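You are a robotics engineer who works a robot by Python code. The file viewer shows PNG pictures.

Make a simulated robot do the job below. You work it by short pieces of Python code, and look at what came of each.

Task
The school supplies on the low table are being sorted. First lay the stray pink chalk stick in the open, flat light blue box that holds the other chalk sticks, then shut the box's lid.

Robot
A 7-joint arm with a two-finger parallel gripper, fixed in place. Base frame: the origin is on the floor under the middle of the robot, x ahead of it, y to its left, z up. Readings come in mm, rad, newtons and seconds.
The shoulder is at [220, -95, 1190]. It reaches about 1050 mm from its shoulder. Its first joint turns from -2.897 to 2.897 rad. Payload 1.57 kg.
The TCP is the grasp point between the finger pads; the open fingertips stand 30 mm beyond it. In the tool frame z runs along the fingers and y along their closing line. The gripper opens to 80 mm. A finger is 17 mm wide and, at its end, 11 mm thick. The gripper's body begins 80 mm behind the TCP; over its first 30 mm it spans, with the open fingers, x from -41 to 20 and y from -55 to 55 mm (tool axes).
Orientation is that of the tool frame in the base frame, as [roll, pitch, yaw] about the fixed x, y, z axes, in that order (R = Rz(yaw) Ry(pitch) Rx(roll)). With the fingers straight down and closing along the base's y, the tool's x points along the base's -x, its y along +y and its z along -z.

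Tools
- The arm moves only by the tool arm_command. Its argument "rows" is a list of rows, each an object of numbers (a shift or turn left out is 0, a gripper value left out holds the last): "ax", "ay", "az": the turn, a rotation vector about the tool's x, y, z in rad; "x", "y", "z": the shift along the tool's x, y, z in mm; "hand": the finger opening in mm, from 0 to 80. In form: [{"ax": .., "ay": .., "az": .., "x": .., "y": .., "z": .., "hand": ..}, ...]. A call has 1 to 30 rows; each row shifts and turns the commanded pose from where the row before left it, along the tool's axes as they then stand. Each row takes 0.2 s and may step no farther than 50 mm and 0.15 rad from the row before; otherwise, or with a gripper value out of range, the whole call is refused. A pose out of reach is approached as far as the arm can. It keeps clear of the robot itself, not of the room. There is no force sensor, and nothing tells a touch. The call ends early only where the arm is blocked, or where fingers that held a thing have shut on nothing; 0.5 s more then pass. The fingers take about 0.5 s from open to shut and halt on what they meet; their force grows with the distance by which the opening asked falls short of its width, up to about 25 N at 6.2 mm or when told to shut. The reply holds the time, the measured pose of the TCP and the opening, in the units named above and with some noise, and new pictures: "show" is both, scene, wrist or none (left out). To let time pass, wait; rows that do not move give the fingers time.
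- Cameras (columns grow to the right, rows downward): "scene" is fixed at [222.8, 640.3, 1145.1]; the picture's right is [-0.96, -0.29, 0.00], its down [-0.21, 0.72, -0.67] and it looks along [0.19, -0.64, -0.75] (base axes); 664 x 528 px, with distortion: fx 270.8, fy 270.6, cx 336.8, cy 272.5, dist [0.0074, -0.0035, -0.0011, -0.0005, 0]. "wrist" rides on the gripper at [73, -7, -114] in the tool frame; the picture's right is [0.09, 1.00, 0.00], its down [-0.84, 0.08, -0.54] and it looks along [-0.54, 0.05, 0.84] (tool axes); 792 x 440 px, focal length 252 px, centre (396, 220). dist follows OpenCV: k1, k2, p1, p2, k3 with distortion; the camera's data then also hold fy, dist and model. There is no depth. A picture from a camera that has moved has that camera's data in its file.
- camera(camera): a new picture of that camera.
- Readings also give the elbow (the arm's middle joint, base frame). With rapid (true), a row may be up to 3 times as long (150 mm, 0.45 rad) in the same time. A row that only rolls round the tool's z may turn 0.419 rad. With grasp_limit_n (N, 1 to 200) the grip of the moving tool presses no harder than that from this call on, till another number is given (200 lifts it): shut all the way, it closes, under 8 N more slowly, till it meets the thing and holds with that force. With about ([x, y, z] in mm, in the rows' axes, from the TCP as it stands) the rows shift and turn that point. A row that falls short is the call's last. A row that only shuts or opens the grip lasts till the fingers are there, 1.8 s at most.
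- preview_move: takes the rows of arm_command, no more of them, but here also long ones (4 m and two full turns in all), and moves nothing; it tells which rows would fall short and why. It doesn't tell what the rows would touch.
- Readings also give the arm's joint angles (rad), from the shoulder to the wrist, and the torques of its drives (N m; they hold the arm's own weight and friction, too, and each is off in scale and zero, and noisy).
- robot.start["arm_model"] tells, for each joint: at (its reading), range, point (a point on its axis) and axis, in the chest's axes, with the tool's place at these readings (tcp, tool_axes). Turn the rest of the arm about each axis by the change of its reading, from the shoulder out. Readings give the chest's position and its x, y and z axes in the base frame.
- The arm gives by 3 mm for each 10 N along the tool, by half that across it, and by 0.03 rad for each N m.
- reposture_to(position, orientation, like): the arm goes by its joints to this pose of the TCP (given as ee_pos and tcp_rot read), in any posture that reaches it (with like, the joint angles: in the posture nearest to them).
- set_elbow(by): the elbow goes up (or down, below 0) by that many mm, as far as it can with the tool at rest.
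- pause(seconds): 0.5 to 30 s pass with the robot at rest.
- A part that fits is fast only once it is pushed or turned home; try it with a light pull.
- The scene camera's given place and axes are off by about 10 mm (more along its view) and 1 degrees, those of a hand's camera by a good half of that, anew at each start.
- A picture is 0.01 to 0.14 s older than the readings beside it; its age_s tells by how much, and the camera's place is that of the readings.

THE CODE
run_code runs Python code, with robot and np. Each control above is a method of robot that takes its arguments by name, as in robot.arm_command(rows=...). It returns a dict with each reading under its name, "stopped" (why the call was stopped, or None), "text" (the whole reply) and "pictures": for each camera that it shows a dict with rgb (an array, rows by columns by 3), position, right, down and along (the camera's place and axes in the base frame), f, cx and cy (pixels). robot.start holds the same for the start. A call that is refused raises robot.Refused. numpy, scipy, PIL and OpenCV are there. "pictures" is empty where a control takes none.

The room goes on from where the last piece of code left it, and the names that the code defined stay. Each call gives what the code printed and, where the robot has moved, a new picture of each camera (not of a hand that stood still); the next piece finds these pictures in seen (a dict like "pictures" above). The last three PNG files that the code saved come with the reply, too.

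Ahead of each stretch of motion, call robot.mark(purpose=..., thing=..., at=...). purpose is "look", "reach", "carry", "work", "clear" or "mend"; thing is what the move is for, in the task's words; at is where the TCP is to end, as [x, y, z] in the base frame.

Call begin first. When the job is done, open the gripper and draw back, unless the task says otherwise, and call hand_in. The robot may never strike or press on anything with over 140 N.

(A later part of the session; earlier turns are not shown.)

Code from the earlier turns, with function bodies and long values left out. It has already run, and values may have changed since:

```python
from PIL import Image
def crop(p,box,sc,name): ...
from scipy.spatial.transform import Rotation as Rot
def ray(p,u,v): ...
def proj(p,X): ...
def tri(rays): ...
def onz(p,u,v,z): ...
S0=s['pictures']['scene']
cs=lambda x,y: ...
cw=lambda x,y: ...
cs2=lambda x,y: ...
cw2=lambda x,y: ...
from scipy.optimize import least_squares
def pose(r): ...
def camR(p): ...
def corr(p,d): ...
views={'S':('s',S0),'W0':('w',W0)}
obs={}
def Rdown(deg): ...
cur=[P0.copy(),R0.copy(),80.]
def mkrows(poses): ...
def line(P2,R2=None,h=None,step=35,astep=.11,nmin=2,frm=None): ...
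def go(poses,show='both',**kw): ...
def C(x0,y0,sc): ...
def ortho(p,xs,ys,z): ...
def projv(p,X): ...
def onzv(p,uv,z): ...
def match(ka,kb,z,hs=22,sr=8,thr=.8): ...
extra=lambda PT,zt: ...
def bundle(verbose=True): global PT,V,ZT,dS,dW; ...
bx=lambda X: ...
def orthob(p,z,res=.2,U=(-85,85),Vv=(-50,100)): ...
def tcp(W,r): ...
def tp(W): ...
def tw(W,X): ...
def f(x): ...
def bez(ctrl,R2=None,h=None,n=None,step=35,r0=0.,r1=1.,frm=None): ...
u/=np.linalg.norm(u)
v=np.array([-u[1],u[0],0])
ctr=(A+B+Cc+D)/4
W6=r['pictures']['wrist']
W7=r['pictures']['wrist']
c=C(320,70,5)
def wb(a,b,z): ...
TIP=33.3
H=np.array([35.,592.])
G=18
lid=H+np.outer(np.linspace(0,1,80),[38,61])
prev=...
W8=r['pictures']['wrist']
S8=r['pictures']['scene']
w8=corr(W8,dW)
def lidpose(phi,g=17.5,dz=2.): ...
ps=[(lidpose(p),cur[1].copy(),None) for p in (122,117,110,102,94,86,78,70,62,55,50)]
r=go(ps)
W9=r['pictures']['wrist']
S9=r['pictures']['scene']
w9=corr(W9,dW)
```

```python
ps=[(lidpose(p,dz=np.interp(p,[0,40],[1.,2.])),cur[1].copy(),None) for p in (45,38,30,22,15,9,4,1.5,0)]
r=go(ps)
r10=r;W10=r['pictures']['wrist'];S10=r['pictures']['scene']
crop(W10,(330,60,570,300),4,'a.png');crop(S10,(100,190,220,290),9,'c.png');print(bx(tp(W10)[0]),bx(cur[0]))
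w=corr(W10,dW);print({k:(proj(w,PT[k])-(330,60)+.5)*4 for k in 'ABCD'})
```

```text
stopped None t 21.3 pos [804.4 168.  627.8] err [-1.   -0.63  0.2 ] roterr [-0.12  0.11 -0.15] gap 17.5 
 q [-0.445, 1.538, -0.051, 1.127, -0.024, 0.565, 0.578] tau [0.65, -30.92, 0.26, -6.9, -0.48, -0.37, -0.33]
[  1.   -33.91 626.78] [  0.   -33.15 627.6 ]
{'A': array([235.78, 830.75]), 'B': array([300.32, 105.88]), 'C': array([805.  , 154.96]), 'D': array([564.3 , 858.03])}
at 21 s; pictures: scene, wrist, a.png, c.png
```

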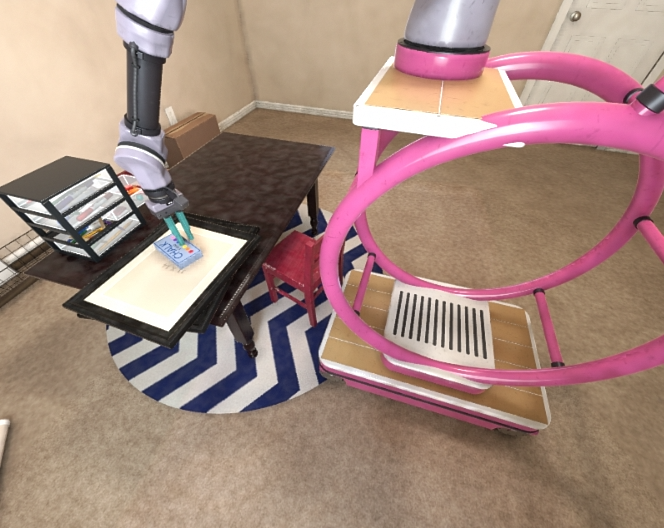

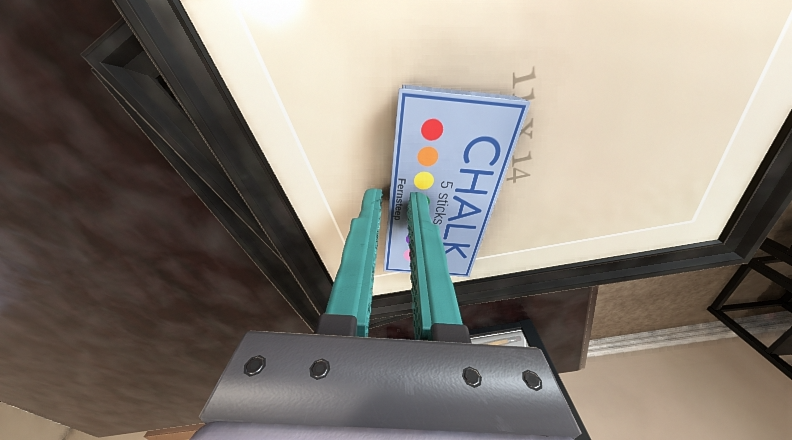

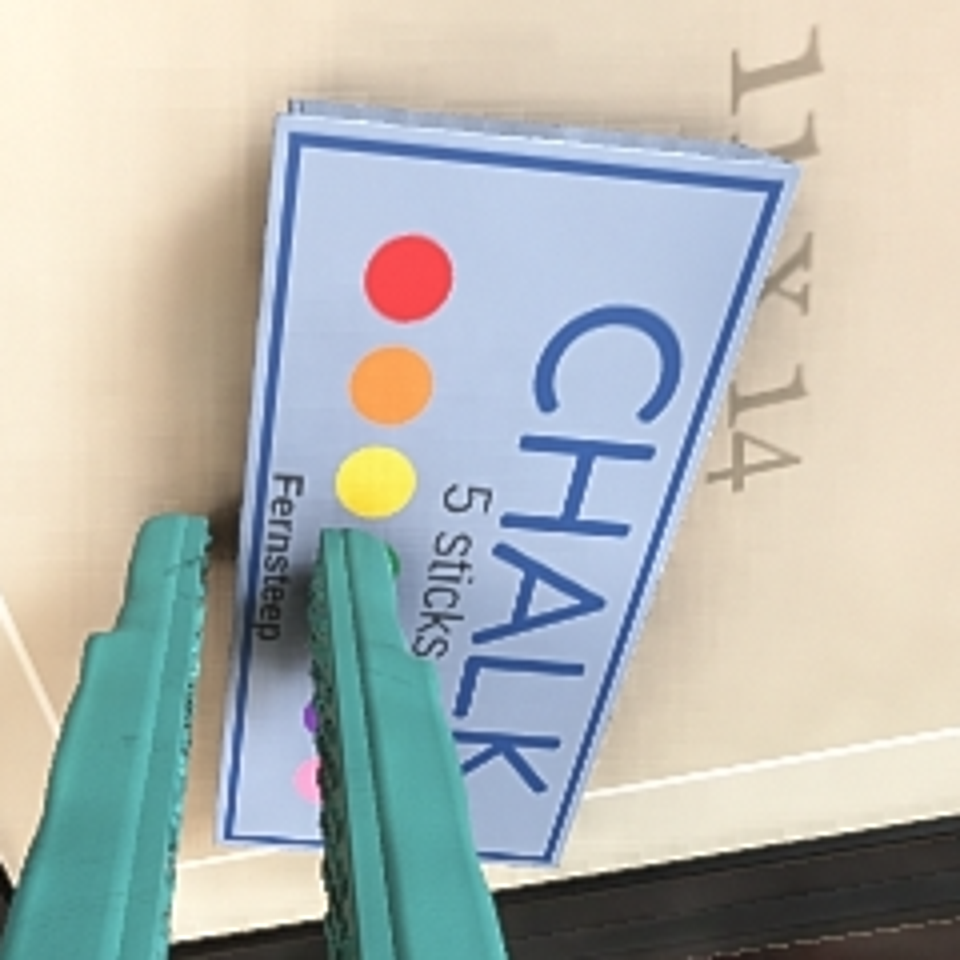

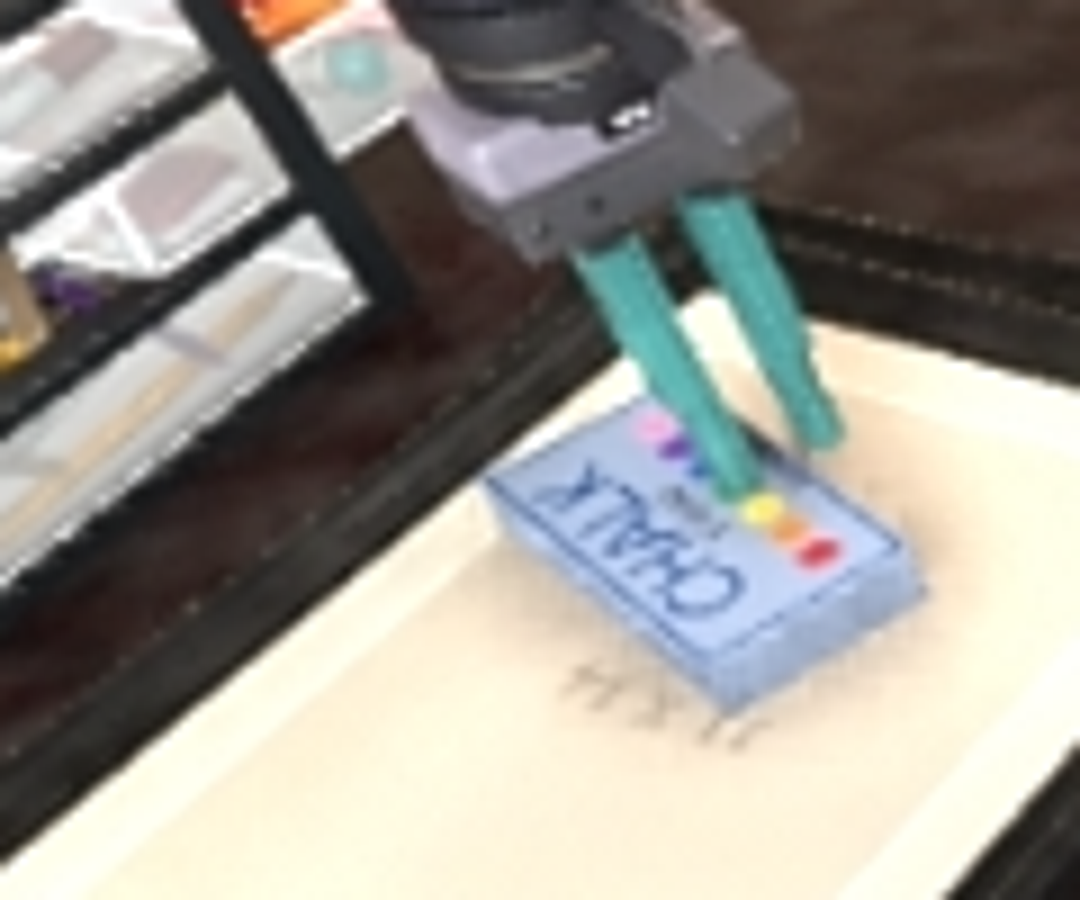

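```python
c=C(330,60,4)
def lidfit(w,uv):
    def f(x):
        R=Rot.from_rotvec(x[3:6]).as_matrix()@np.stack([u,v,[0,0,1]],1)
        X=x[:3]+np.array([[-67.2,-x[6],0],[-67.2,x[6],0],[67.2,x[6],0],[67.2,-x[6],0]])@R.T
        f.X=X;return (projv(w,X)-uv).ravel()
    o=least_squares(f,np.r_[ctr,0,0,0,35]);f(o.x);print(np.array([bx(X) for X in f.X]),o.fun)
uv=np.array([c(276,114),c(801,165),c(558,868),c(216,843)])
lidfit(w,uv);print([bx(X) for X in onzv(w,uv,593.5)])
crop(W10,(385,70,545,125),9,'a.png')
```

```text
[[-65.83 -37.79 593.03]
 [-65.64  33.66 593.46]
 [ 68.76  33.29 593.48]
 [ 68.57 -38.15 593.05]] [-0.04 -0.08 -0.01  0.08  0.   -0.02  0.07  0.02]
[array([-65.83, -37.78, 593.5 ]), array([-65.67,  33.63, 593.5 ]), array([ 68.78,  33.29, 593.5 ]), array([ 68.11, -38.22, 593.5 ])]
at 21 s; pictures: a.png
```

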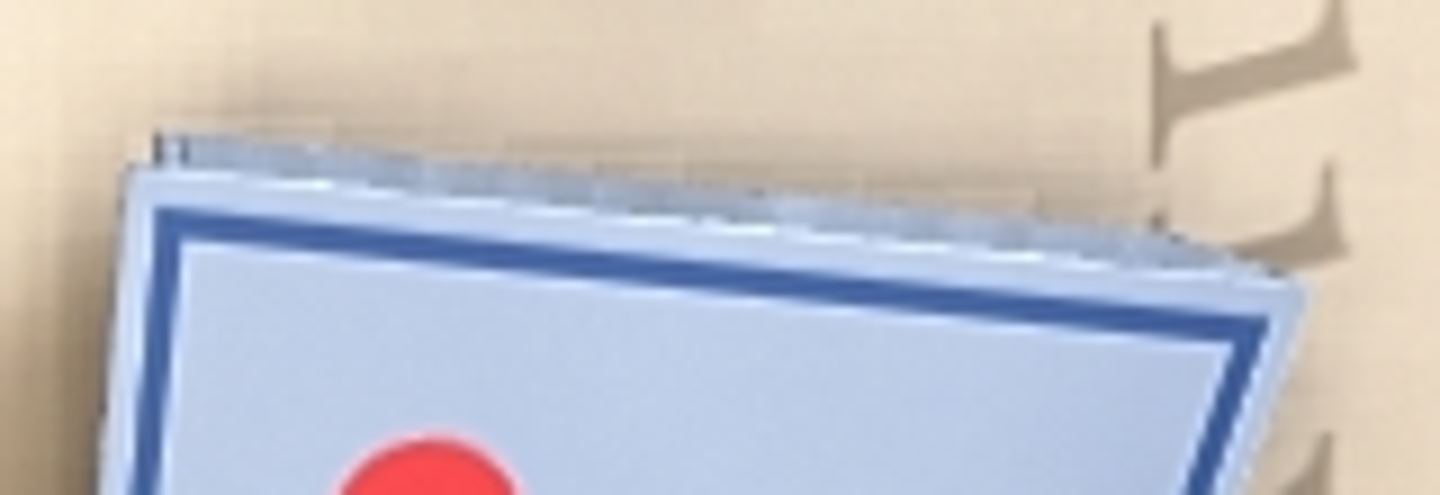

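```python
end=cur[0]+np.array([-35,0,125.])
ps=bez([cur[0]+[0,0,70.],end],None,80,n=7)
ps=[(p,R,h if i>1 else None) for i,(p,R,h) in enumerate(ps)]
robot.mark(purpose='clear',thing="the box's lid",at=[float(round(x)) for x in end])
r=go(ps)
W11=r['pictures']['wrist'];S11=r['pictures']['scene']
crop(W11,(350,70,530,250),6,'a.png')
Image.fromarray(np.hstack([S0['rgb'][140:360,0:280],S11['rgb'][140:360,0:280]])).resize((1680,660),Image.BICUBIC).save('c.png')
```

```text
stopped None t 23.3 pos [769.3 168.5 749.4] err [-1.1  -0.13 -3.2 ] roterr [-0.24  0.1  -0.15] gap 79.6 
 q [-0.476, 1.227, -0.054, 1.491, 0.0, 0.504, 0.599] tau [-0.47, -32.8, 0.81, -5.16, -0.01, 0.05, -0.21]
at 23 s; pictures: scene, wrist, a.png, c.png
```

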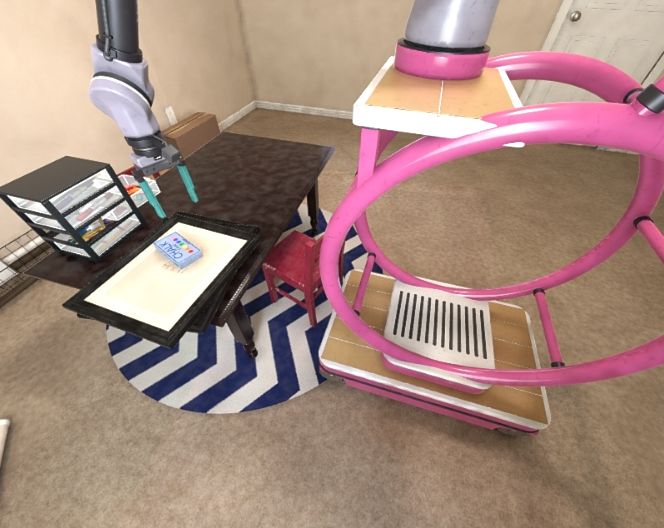

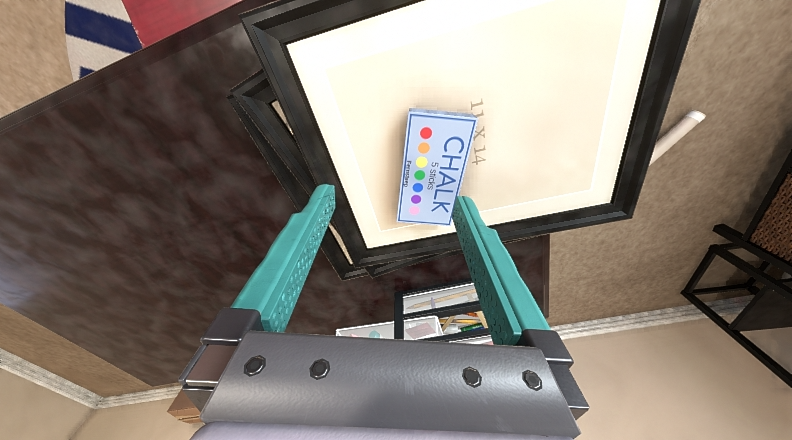

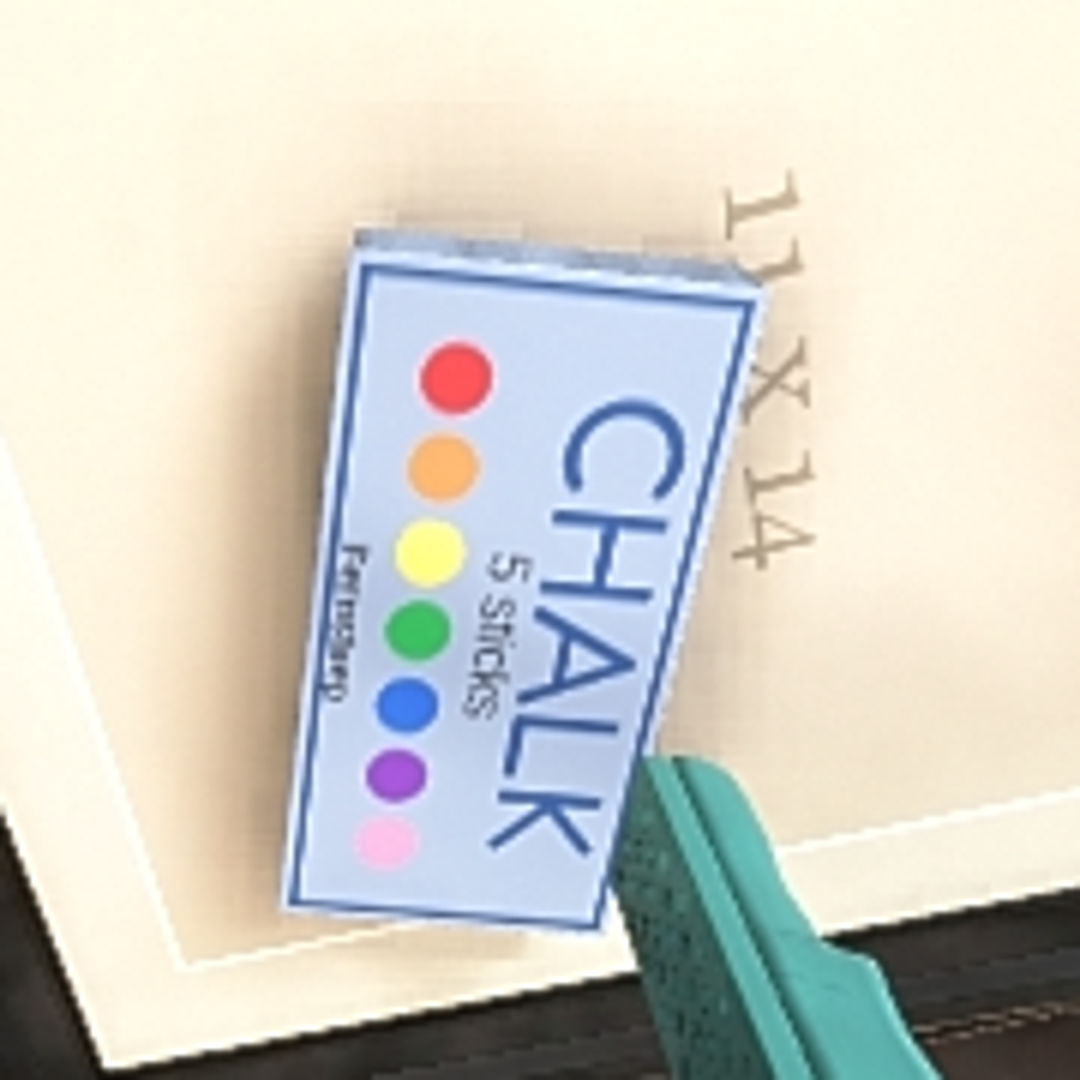

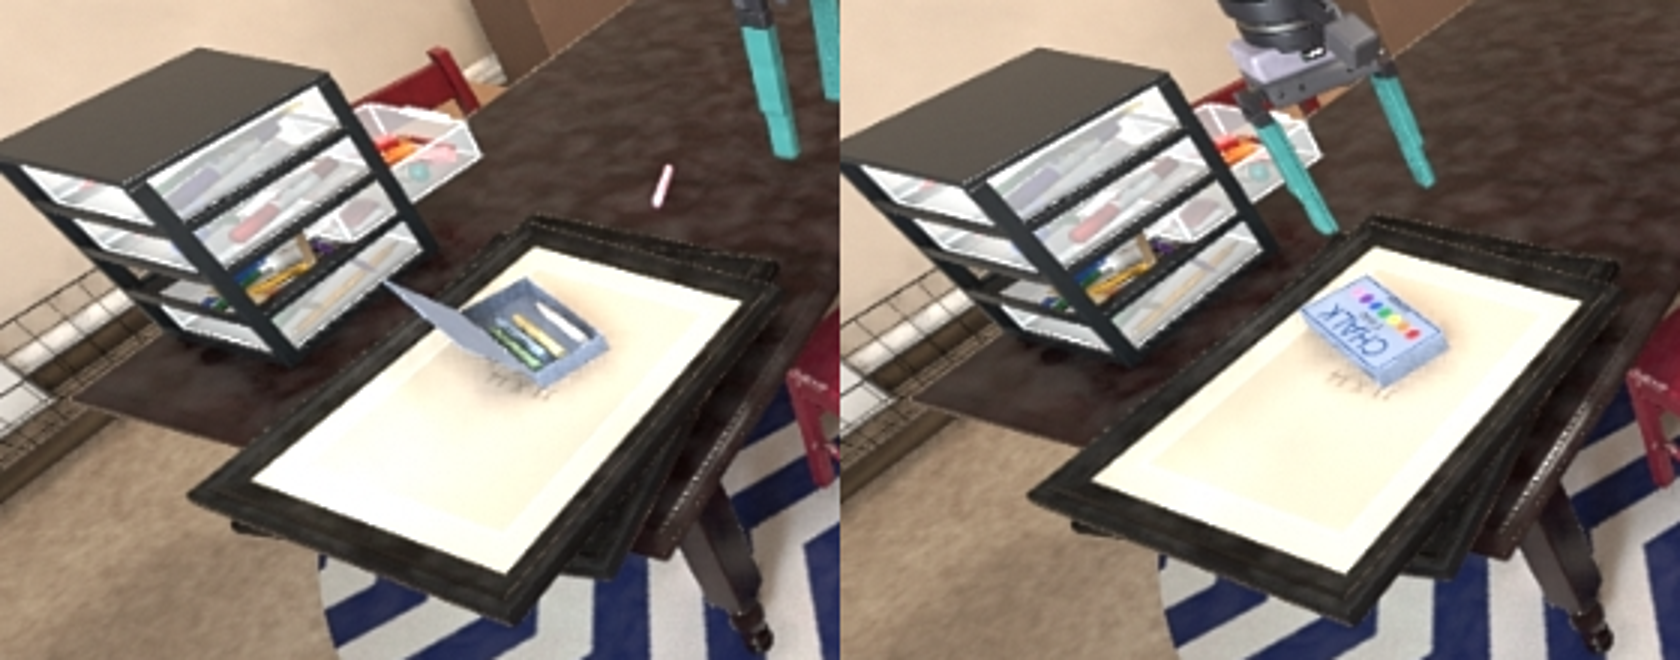

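Request:
hand_in()

```text
Handed in.
```

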